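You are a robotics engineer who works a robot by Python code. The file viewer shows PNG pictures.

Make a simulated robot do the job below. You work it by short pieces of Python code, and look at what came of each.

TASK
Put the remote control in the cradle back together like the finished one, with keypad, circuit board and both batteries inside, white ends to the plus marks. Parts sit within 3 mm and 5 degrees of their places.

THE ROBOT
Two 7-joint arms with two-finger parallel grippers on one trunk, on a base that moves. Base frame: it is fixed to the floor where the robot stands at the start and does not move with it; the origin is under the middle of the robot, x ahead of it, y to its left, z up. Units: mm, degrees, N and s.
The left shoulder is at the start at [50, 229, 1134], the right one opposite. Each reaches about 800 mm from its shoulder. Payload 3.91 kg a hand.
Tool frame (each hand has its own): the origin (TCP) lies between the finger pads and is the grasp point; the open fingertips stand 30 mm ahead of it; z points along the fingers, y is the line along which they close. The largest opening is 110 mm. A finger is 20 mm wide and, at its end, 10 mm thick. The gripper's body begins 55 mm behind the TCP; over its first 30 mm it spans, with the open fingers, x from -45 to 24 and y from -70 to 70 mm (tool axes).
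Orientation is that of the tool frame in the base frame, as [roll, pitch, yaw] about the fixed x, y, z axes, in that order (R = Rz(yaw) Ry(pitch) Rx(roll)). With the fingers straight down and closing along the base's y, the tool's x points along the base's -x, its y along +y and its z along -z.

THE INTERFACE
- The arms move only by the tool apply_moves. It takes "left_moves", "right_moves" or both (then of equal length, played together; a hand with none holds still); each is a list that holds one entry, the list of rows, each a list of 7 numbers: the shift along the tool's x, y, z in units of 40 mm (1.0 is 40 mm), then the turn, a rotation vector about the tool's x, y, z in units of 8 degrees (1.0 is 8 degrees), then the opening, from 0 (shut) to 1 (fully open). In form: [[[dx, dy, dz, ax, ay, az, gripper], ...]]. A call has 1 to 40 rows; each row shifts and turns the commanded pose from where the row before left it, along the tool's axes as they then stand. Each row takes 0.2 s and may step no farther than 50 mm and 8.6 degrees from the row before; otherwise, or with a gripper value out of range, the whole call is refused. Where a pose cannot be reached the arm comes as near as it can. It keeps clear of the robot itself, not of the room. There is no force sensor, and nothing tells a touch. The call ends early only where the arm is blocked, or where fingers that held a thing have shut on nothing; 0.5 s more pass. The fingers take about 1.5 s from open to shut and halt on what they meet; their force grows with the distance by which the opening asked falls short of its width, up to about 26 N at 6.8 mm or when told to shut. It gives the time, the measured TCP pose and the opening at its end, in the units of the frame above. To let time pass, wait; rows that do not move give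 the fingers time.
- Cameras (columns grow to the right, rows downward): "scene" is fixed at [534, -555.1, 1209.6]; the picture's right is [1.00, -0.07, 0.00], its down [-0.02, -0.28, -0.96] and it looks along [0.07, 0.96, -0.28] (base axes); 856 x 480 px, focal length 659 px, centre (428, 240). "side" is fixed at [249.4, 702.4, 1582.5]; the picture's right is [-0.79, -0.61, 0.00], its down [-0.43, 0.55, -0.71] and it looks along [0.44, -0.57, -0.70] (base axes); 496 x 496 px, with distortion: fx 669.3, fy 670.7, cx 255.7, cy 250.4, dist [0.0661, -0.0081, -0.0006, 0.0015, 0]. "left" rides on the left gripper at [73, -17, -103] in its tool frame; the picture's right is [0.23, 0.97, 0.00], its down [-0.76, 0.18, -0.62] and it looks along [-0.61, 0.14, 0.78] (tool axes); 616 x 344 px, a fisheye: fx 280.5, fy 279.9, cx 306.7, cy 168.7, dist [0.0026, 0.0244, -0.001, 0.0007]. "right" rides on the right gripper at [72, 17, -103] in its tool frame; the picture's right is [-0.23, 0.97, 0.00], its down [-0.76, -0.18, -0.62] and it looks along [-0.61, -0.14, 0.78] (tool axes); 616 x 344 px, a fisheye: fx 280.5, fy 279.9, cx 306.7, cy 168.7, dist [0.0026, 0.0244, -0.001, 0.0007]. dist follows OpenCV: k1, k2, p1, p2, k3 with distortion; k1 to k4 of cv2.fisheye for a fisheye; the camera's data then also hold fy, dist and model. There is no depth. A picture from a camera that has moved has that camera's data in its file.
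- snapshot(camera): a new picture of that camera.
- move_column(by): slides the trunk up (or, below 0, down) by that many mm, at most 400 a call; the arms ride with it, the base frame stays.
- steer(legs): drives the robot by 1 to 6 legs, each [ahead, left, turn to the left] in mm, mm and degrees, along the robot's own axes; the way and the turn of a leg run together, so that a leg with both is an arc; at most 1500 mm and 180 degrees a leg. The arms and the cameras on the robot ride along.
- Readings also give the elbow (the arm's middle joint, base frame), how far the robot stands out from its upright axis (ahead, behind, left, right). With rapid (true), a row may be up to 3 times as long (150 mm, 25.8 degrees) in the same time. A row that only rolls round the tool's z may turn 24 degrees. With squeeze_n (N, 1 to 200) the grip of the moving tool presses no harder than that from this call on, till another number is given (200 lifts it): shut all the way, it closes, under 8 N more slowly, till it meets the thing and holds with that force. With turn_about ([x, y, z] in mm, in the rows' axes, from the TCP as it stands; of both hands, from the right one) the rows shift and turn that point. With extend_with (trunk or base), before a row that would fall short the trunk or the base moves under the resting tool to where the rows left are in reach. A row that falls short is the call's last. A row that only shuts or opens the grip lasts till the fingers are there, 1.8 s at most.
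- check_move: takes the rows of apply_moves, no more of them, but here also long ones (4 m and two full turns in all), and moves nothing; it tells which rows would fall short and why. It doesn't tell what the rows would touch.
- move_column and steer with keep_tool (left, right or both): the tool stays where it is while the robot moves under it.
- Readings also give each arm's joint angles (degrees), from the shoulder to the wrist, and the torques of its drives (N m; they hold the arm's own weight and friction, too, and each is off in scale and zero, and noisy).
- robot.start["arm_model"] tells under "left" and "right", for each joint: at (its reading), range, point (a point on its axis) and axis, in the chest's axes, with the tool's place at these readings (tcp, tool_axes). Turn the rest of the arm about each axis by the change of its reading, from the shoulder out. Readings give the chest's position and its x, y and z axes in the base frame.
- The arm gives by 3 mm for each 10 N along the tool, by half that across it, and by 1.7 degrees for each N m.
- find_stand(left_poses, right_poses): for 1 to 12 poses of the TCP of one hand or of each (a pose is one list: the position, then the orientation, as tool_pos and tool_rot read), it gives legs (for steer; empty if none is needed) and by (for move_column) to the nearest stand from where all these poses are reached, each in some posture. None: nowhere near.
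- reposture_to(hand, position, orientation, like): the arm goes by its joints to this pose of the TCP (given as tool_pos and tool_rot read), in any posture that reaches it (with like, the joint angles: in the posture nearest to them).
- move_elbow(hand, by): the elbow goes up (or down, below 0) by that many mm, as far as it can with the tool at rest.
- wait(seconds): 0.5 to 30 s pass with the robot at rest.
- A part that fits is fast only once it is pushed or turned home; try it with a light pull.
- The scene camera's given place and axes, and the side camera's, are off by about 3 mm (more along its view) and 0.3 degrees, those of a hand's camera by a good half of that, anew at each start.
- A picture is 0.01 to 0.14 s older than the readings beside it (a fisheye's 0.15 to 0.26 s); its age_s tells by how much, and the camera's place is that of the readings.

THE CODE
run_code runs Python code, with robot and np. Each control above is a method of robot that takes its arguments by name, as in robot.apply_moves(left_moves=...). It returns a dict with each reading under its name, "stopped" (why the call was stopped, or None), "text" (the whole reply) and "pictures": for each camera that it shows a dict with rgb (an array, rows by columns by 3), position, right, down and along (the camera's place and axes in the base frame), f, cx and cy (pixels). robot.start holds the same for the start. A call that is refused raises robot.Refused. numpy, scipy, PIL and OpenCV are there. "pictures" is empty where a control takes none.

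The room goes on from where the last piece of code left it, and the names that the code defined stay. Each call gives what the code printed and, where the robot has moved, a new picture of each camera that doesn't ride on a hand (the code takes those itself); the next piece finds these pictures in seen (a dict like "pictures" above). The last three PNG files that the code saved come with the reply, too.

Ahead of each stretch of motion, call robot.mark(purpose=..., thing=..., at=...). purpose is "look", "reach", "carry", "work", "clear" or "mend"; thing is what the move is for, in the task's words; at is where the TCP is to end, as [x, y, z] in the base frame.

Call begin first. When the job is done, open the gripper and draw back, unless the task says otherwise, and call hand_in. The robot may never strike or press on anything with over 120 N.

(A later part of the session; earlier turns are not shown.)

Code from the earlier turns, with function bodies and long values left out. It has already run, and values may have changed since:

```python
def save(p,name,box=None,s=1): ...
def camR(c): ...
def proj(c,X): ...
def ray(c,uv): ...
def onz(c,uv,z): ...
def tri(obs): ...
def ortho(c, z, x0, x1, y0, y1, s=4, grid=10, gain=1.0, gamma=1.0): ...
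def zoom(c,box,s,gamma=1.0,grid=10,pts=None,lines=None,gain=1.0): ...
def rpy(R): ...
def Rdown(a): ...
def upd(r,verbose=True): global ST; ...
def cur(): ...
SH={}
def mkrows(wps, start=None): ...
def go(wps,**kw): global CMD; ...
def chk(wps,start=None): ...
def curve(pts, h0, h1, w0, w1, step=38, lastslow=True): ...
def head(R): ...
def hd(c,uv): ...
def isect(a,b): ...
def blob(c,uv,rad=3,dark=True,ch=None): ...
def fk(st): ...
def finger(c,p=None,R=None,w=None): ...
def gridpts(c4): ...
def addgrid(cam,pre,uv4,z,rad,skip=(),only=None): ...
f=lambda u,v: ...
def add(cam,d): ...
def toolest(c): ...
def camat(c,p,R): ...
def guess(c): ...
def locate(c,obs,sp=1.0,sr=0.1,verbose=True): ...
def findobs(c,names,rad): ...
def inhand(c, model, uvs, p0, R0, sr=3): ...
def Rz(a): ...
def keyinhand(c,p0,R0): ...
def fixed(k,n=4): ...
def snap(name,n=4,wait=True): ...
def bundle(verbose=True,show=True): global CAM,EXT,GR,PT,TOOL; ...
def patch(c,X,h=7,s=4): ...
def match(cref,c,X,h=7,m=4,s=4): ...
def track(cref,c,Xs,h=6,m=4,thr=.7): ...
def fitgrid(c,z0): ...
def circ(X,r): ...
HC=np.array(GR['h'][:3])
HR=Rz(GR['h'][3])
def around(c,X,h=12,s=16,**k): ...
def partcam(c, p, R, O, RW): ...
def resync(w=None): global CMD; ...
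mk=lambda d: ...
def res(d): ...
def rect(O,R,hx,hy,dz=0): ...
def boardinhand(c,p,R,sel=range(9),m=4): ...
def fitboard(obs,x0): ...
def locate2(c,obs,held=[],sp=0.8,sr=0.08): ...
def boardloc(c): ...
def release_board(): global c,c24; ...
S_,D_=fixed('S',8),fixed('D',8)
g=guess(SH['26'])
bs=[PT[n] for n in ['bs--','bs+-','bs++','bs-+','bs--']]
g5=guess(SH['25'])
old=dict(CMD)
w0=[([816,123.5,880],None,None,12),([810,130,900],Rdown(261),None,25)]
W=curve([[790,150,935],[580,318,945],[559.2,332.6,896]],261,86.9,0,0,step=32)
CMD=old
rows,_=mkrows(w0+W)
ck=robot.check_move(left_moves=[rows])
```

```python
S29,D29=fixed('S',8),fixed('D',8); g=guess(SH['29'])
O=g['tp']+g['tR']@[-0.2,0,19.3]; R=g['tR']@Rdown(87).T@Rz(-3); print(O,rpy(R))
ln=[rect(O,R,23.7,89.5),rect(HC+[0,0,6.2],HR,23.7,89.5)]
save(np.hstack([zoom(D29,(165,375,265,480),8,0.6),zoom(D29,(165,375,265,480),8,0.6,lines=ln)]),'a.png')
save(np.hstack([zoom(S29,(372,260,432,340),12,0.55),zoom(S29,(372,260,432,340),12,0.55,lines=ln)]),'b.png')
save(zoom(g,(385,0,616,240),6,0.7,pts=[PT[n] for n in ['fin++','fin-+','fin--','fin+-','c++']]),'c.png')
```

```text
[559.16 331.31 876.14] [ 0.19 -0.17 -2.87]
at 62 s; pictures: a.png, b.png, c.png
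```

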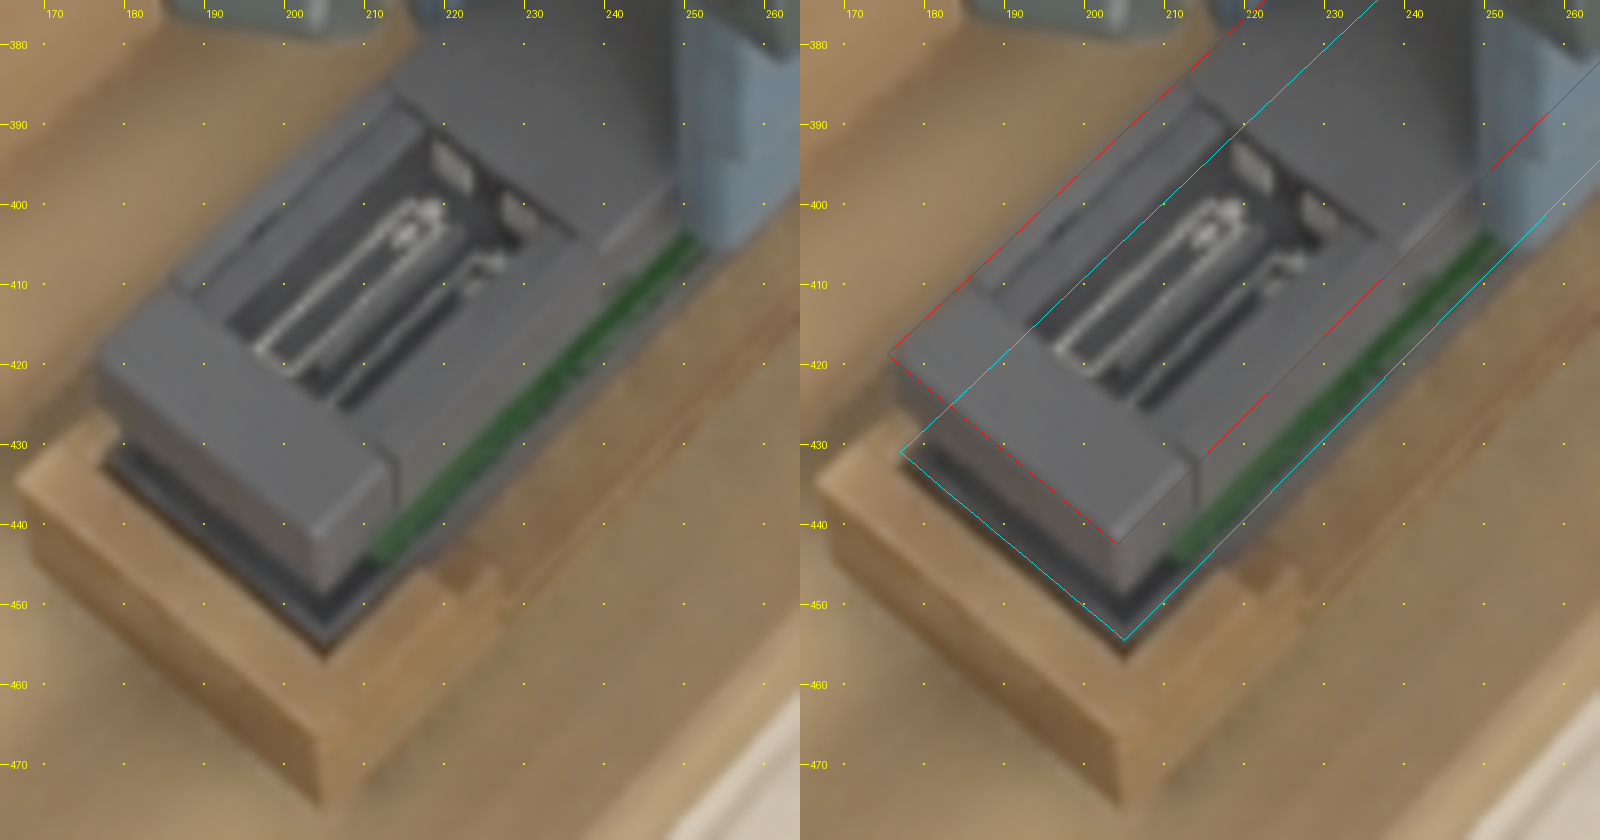

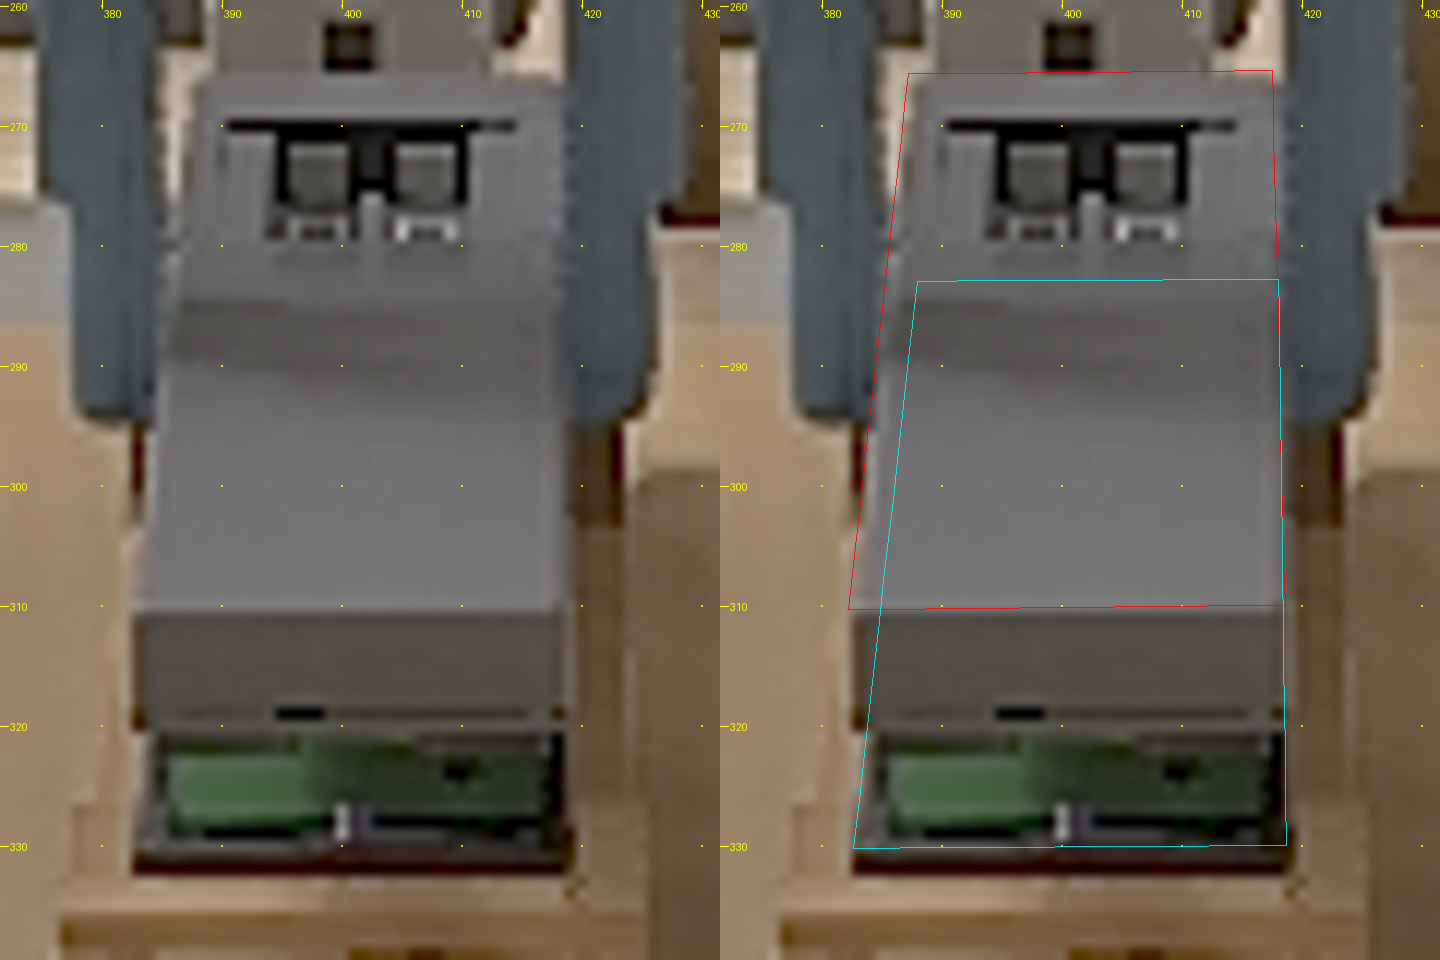

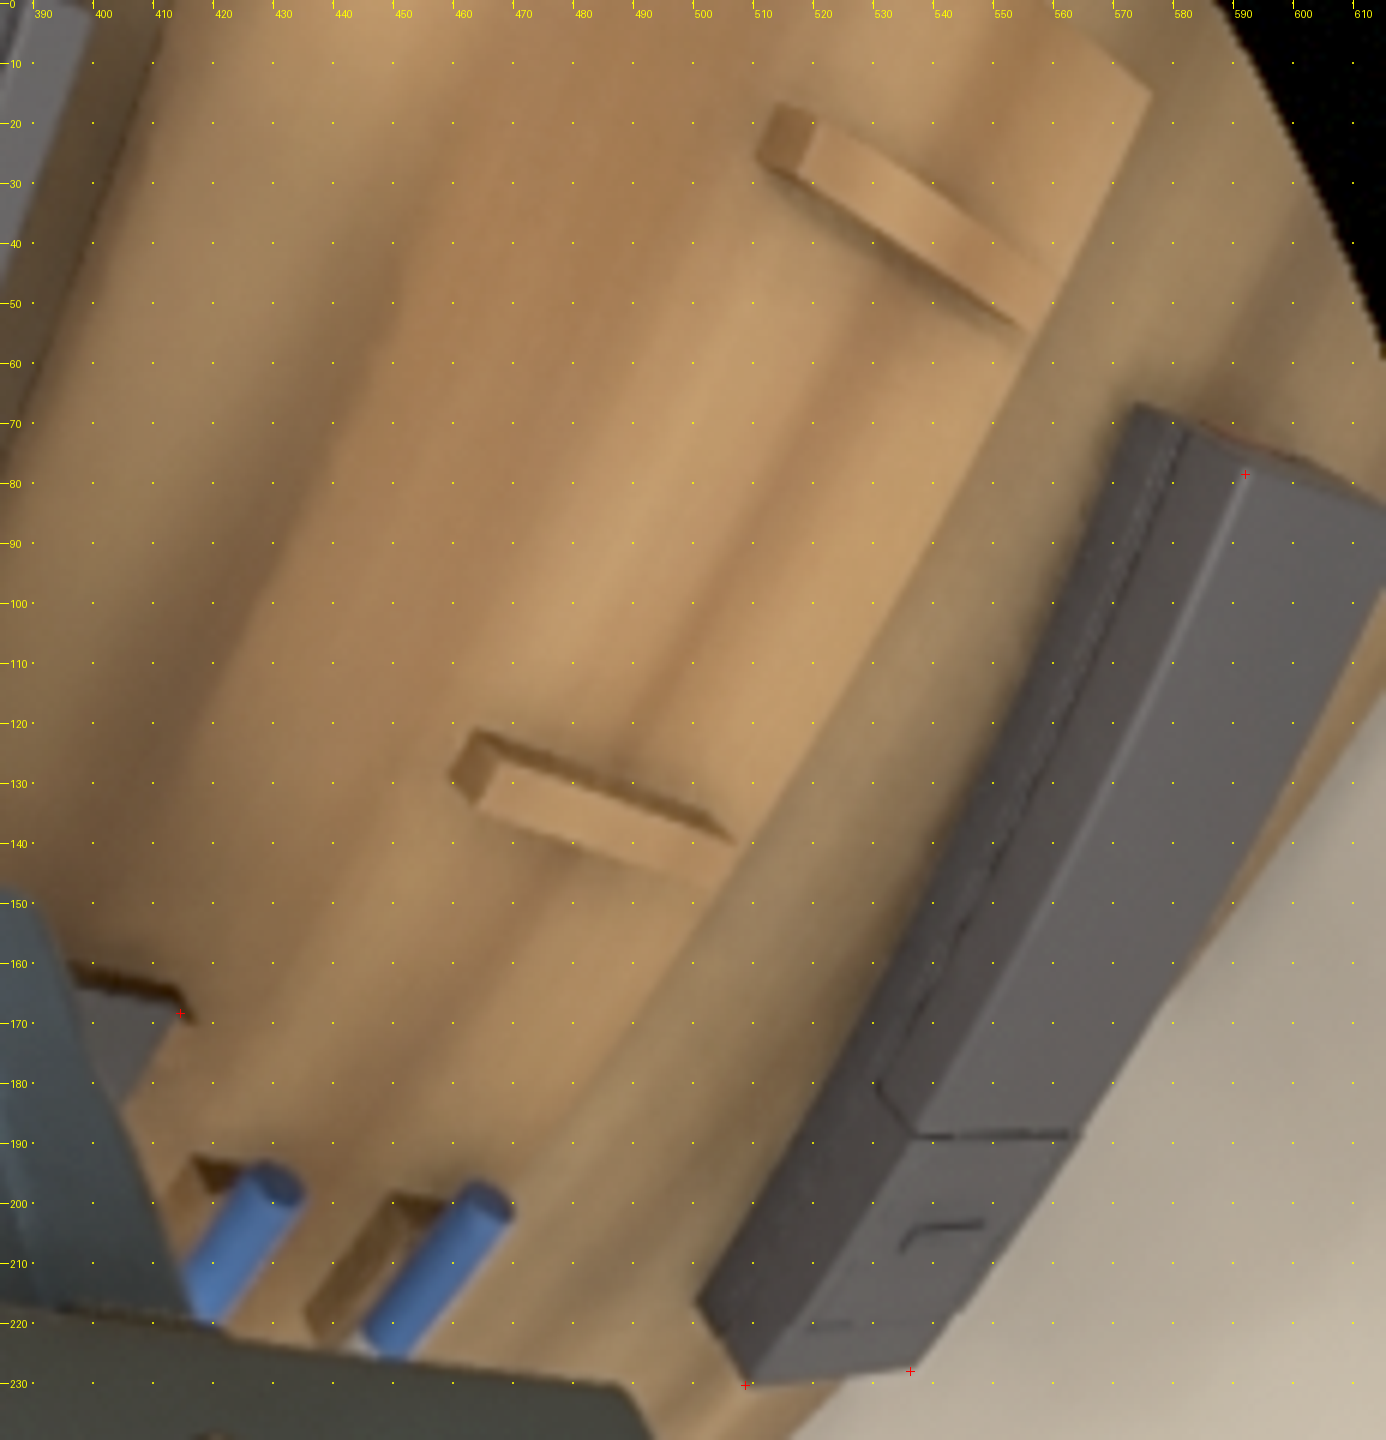

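```python
r=go([(CMD['p']+[-.2,0.1,-8],None,None,8),(CMD['p']+[-.2,0.1,-15],None,None,3.5)]); c=snap('30')
def shellview(c,zt=19.3):
    global S_,D_
    S_,D_=fixed('S',6),fixed('D',6); g=guess(c)
    O=g['tp']+g['tR']@[-0.2,0,zt]; R=g['tR']@Rdown(87).T@Rz(-3); print(O,rpy(R))
    ln=[rect(np.r_[HC[:2],O[2]],HR,23.7,89.5)]
    save(np.hstack([zoom(D_,(165,375,265,480),8,0.6),zoom(D_,(165,375,265,480),8,0.6,lines=ln)]),'a.png')
    save(np.hstack([zoom(S_,(372,260,432,340),12,0.55),zoom(S_,(372,260,432,340),12,0.55,lines=ln)]),'b.png')
    save(np.hstack([zoom(SH['29'],(220,0,430,220),4,0.6),zoom(c,(220,0,430,220),4,0.6)]),'c.png')
shellview(c)
```

```text
t 63.2 stop None pos [559.9, 332.7, 882.0] rot [179.7, -0.2, 87.3] w 47.0 
 q [34.4, 120.1, -68.1, 126.8, 94.1, -52.5, -53.6] tau [1.09, 8.9, 4.21, 0.19, 0.13, 0.17, -0.07] elbow [358.6, 465.6, 1253.7] chest [140.2, 10.4, 1133.4]
 rows 4 cmd [559.  332.7 881. ] meas-cmd [ 0.9 -0.   1. ] [ 0.18 -0.31  0.4 ]
snap 30 read [559.9 332.7 882. ] cam [560.16 332.17 881.64] fk [559.52 333.   881.13] cmd [559.  332.7 881. ] w 47.0 tau [1.13, 9.04, 4.21, 0.35, 0.04, 0.17, -0.02]
[559.93 332.49 862.29] [ 0.21 -0.22 -2.75]
at 64 s; pictures: scene, side, a.png, b.png, c.png
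```

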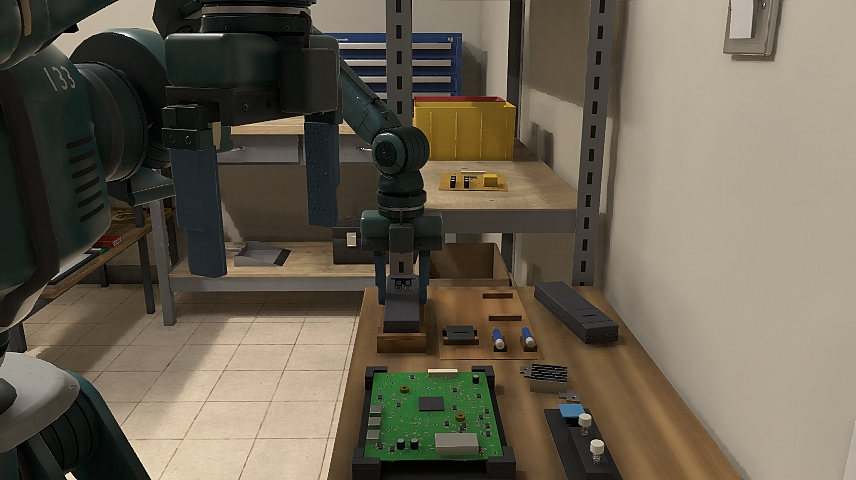

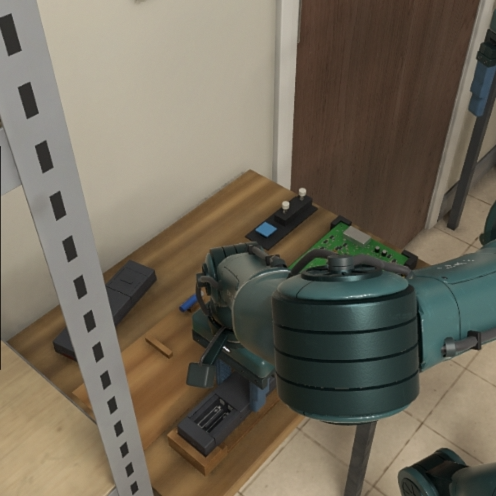

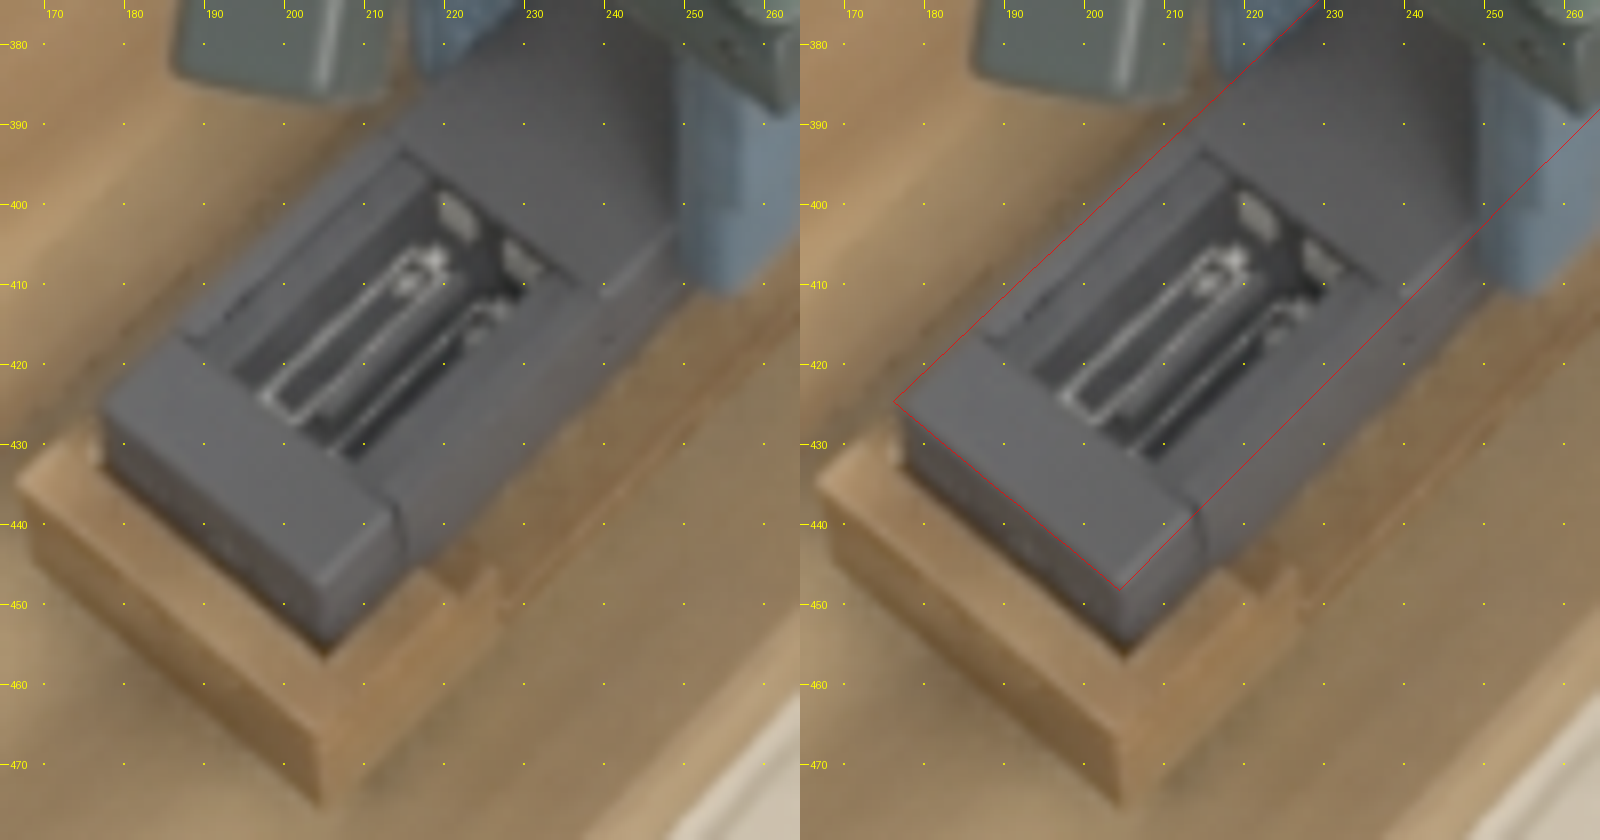

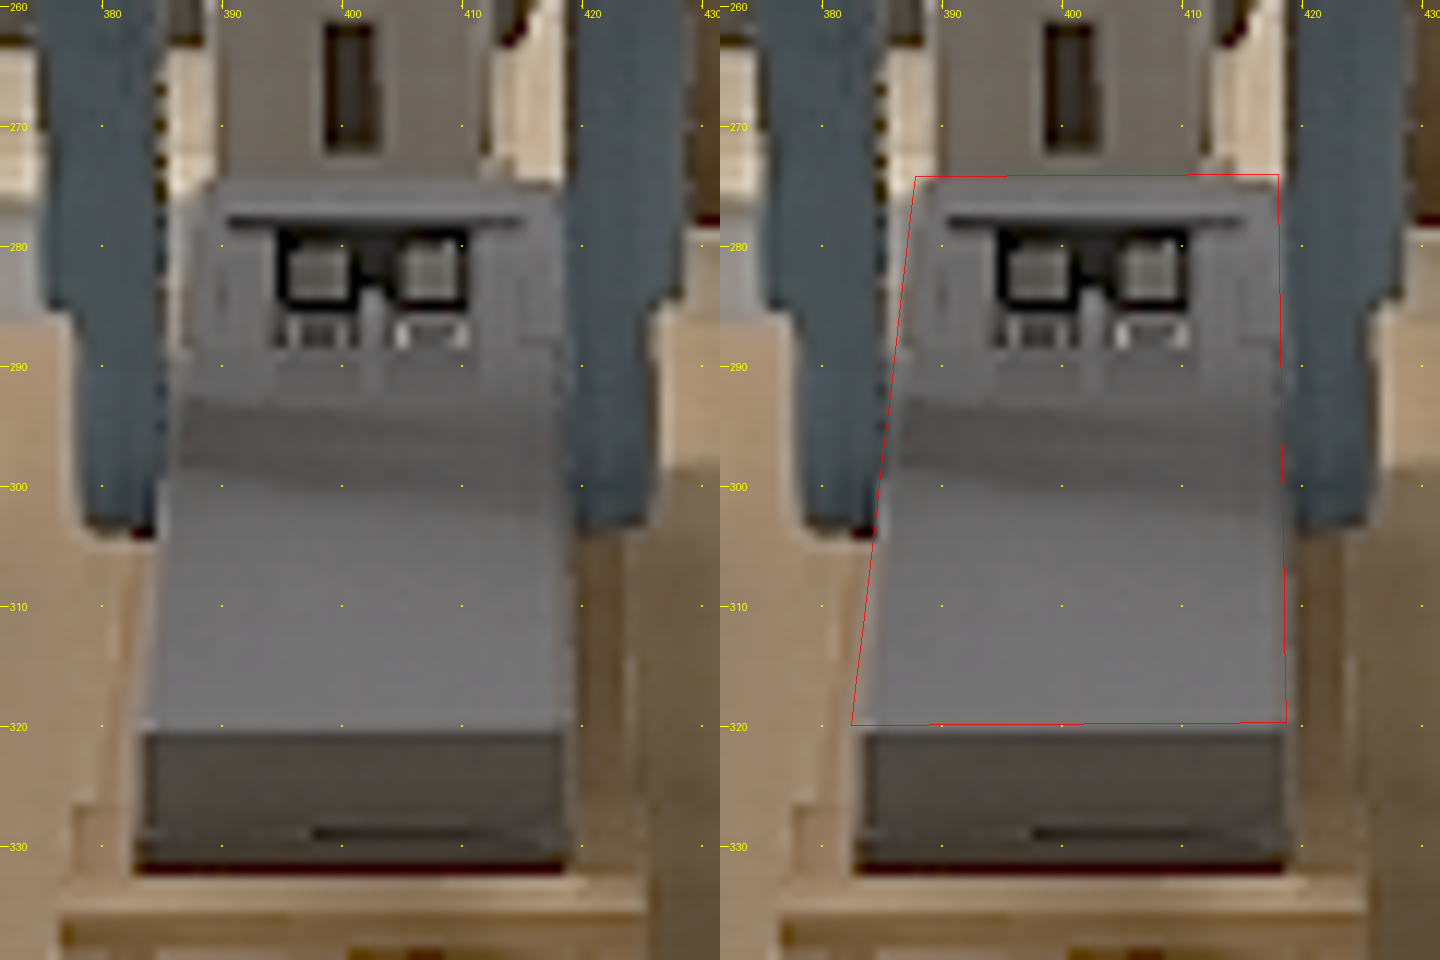

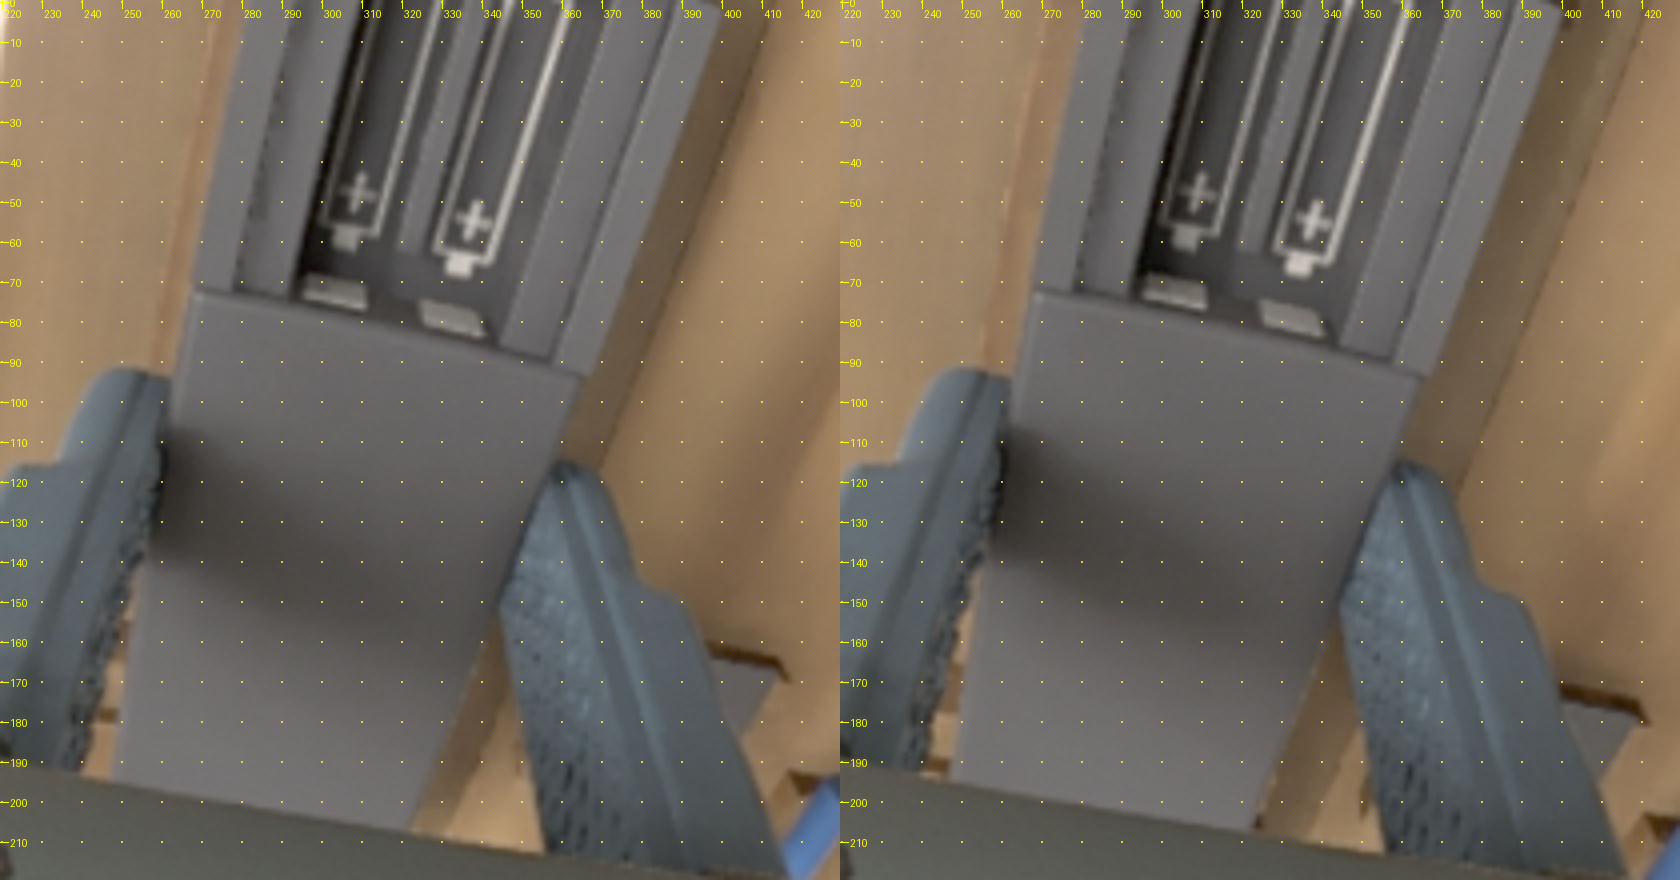

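```python
g29=guess(SH['29'])
RX2=[np.array([690,419,826]),np.array([686,330,826]),PT['fin-+'],PT['fin--'],PT['c++'],onz(g29,(537,189),845)]
c30=locate2(SH['30'],track(g29,SH['30'],RX2))
robot.mark(purpose='work',thing='back shell of the remote control',at=[559.6,331.5,880])
P30=CMD['p'].copy()
r=go([(CMD['p']+[-.5,0,-8.5],Rdown(86.7),None,3)]); 
if r['stopped']: resync()
c=snap('31'); c31=locate2(c,track(g29,c,RX2)); shellview(c)
```

```text
tool [559.49 331.12 881.61] rpy [179.79  -0.16  87.24] -cmd [ 0.49 -1.58  0.61] 
 res [-0.24 -0.34 -0.14 -0.11 -0.24  0.41  0.24  0.98  0.39  0.53 -0.31 -0.98 -0.46 -1.88  0.03 -0.64  0.15 -0.15]
t 64.6 stop None pos [559.8, 332.8, 881.8] rot [179.5, -0.1, 87.2] w 47.0 
 q [34.3, 119.9, -68.3, 126.6, 94.0, -52.1, -53.8] tau [-2.26, 3.5, -0.49, 1.33, 0.01, 0.24, -0.23] elbow [362.5, 463.8, 1252.8] chest [138.9, 8.3, 1134.0]
 rows 3 cmd [558.5 332.7 872.5] meas-cmd [1.3 0.1 9.3] [ 0.07 -0.5   0.5 ]
snap 31 read [559.8 332.8 881.8] cam [560.07 332.24 881.39] fk [560.   331.74 881.63] cmd [558.5 332.7 872.5] w 47.0 tau [-2.15, 3.8, -0.48, 1.41, -0.15, 0.22, -0.2]
tool [559.33 331.3  881.69] rpy [179.62  -0.14  87.08] -cmd [ 0.83 -1.4   9.19] 
 res [-0.46 -0.3  -0.39 -0.08 -0.32 -0.06  1.3   1.82  0.69  0.45 -0.74 -0.67 -0.78 -1.2   0.1  -1.52 -0.06  0.48]
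[560.08 332.14 862.31] [ 0.26 -0.37 -2.96]
at 65 s; pictures: scene, side, a.png, b.png, c.png
```

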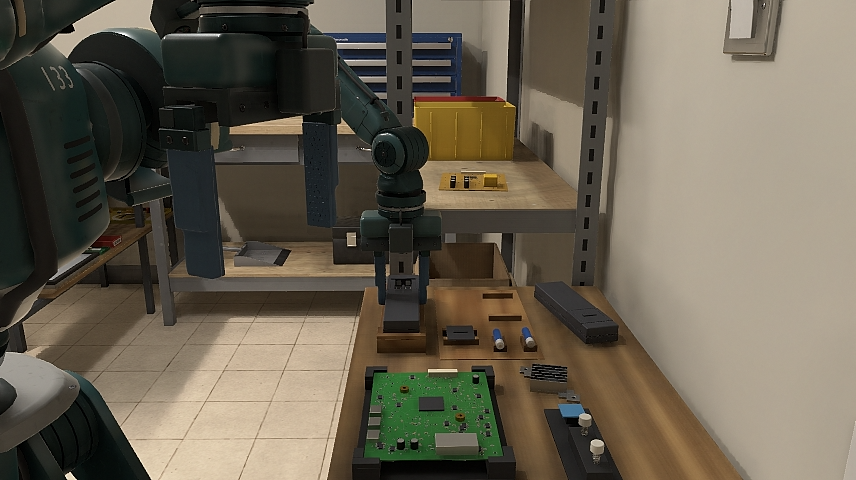

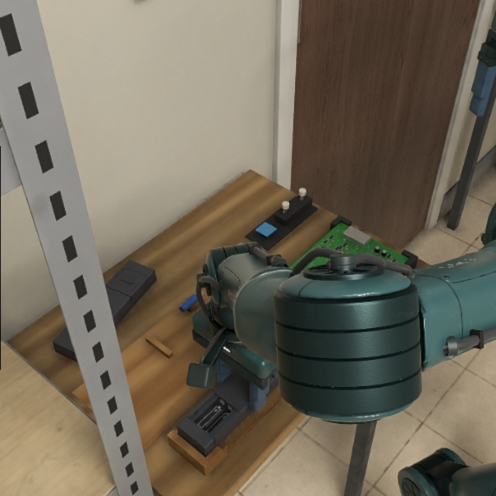

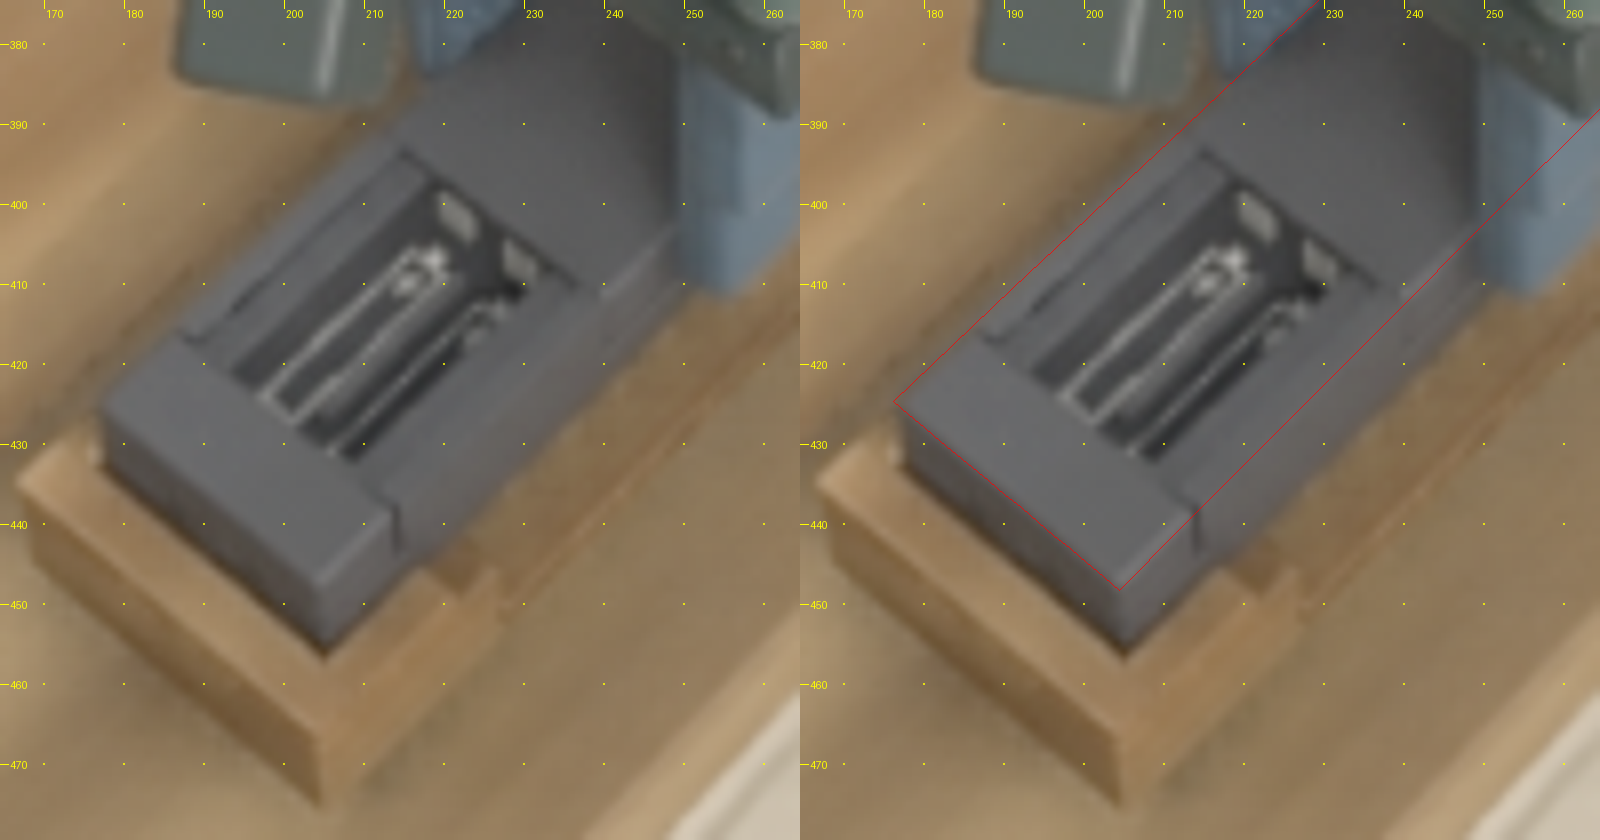

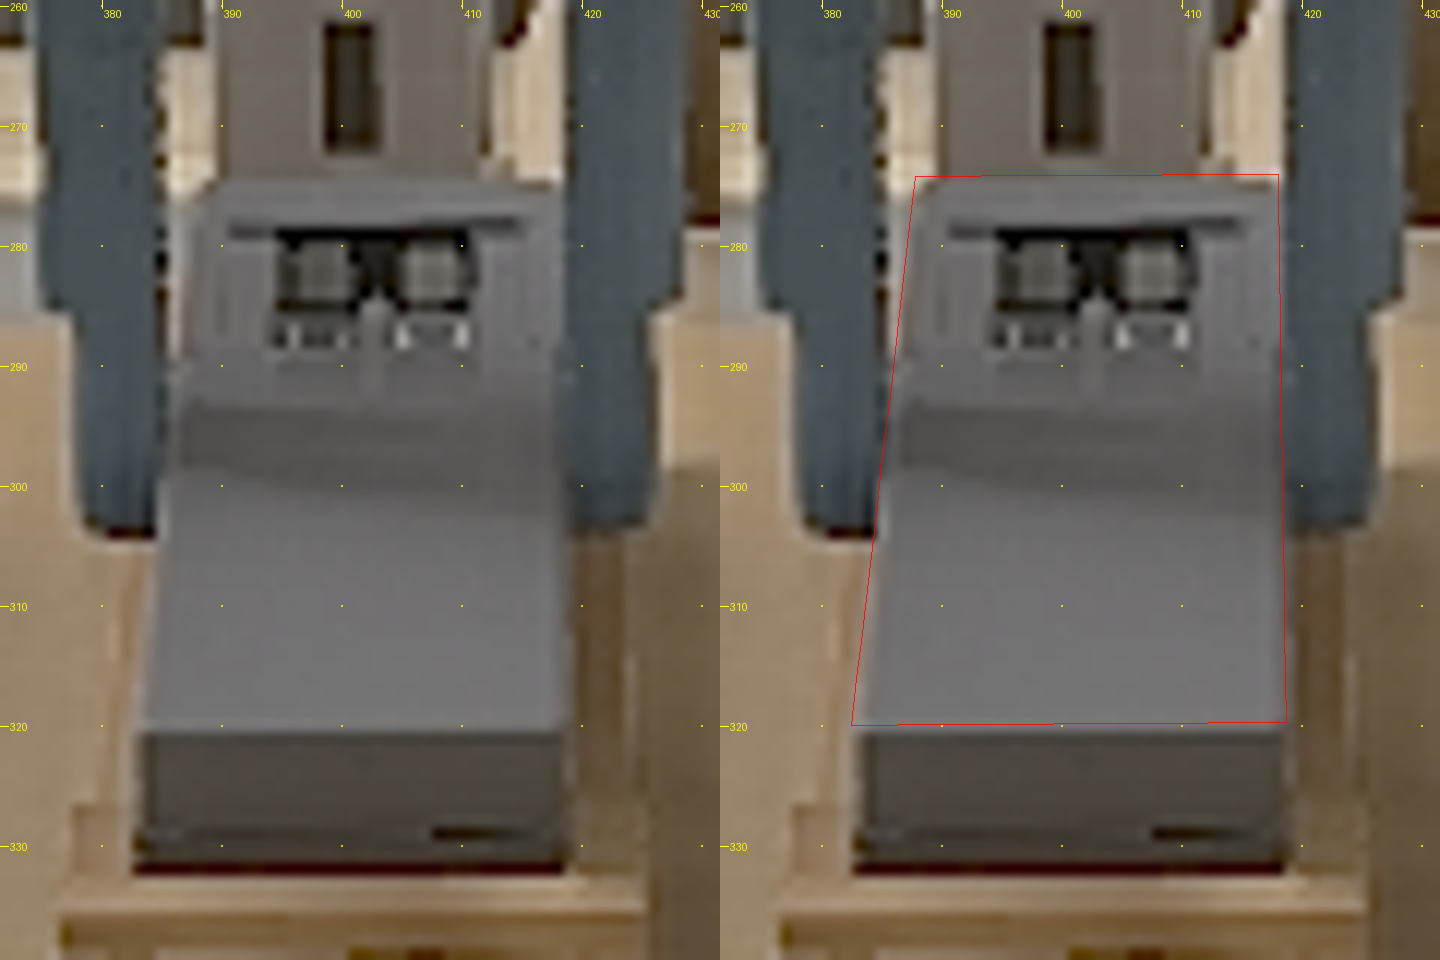

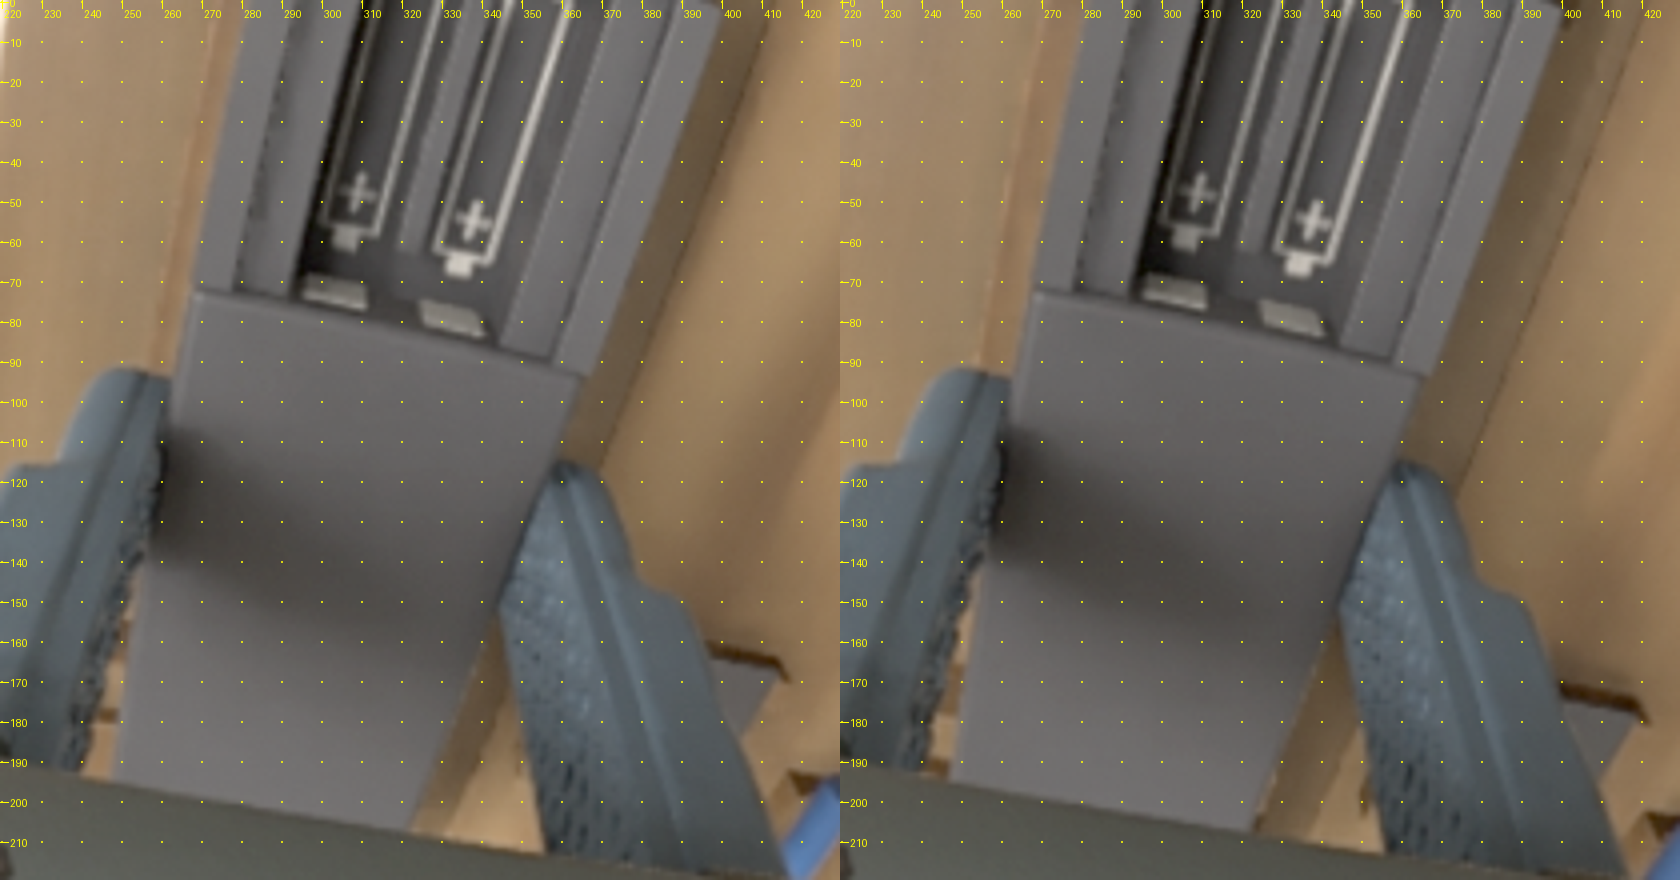

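```python
r=go([(np.r_[CMD['p'][:2]+[.3,0],886.2],None,None,4)]); 
if r['stopped']: resync()
c=snap('32'); c32=locate2(c,track(g29,c,RX2)); shellview(c)
```

```text
t 66.3 stop None pos [559.7, 330.9, 886.2] rot [179.6, -0.6, 87.2] w 47.0 
 q [35.9, 120.4, -68.6, 127.5, 93.5, -53.4, -53.1] tau [1.83, 10.2, 4.98, 1.78, 0.37, -0.12, -0.24] elbow [356.1, 467.8, 1253.8] chest [140.3, 10.9, 1135.4]
 rows 4 cmd [558.8 332.7 886.2] meas-cmd [ 0.9 -1.8  0. ] [ 0.58 -0.43  0.5 ]
snap 32 read [559.7 330.9 886.3] cam [558.49 331.4  884.53] fk [558.23 332.63 886.09] cmd [558.8 332.7 886.2] w 47.0 tau [1.6, 9.8, 4.84, 1.54, 0.42, -0.09, -0.25]
tool [558.52 331.06 885.26] rpy [179.62  -0.46  87.1 ] -cmd [-0.28 -1.64 -0.94] 
 res [-0.4  -0.29 -0.08 -0.41 -0.44  0.44  0.66  0.77  0.41 -0.01 -0.24  0.03 -0.36 -0.73 -0.48 -0.72 -0.15 -0.14]
[558.93 331.61 866.34] [ 0.52 -0.36 -2.89]
at 67 s; pictures: scene, side, a.png, b.png, c.png
```

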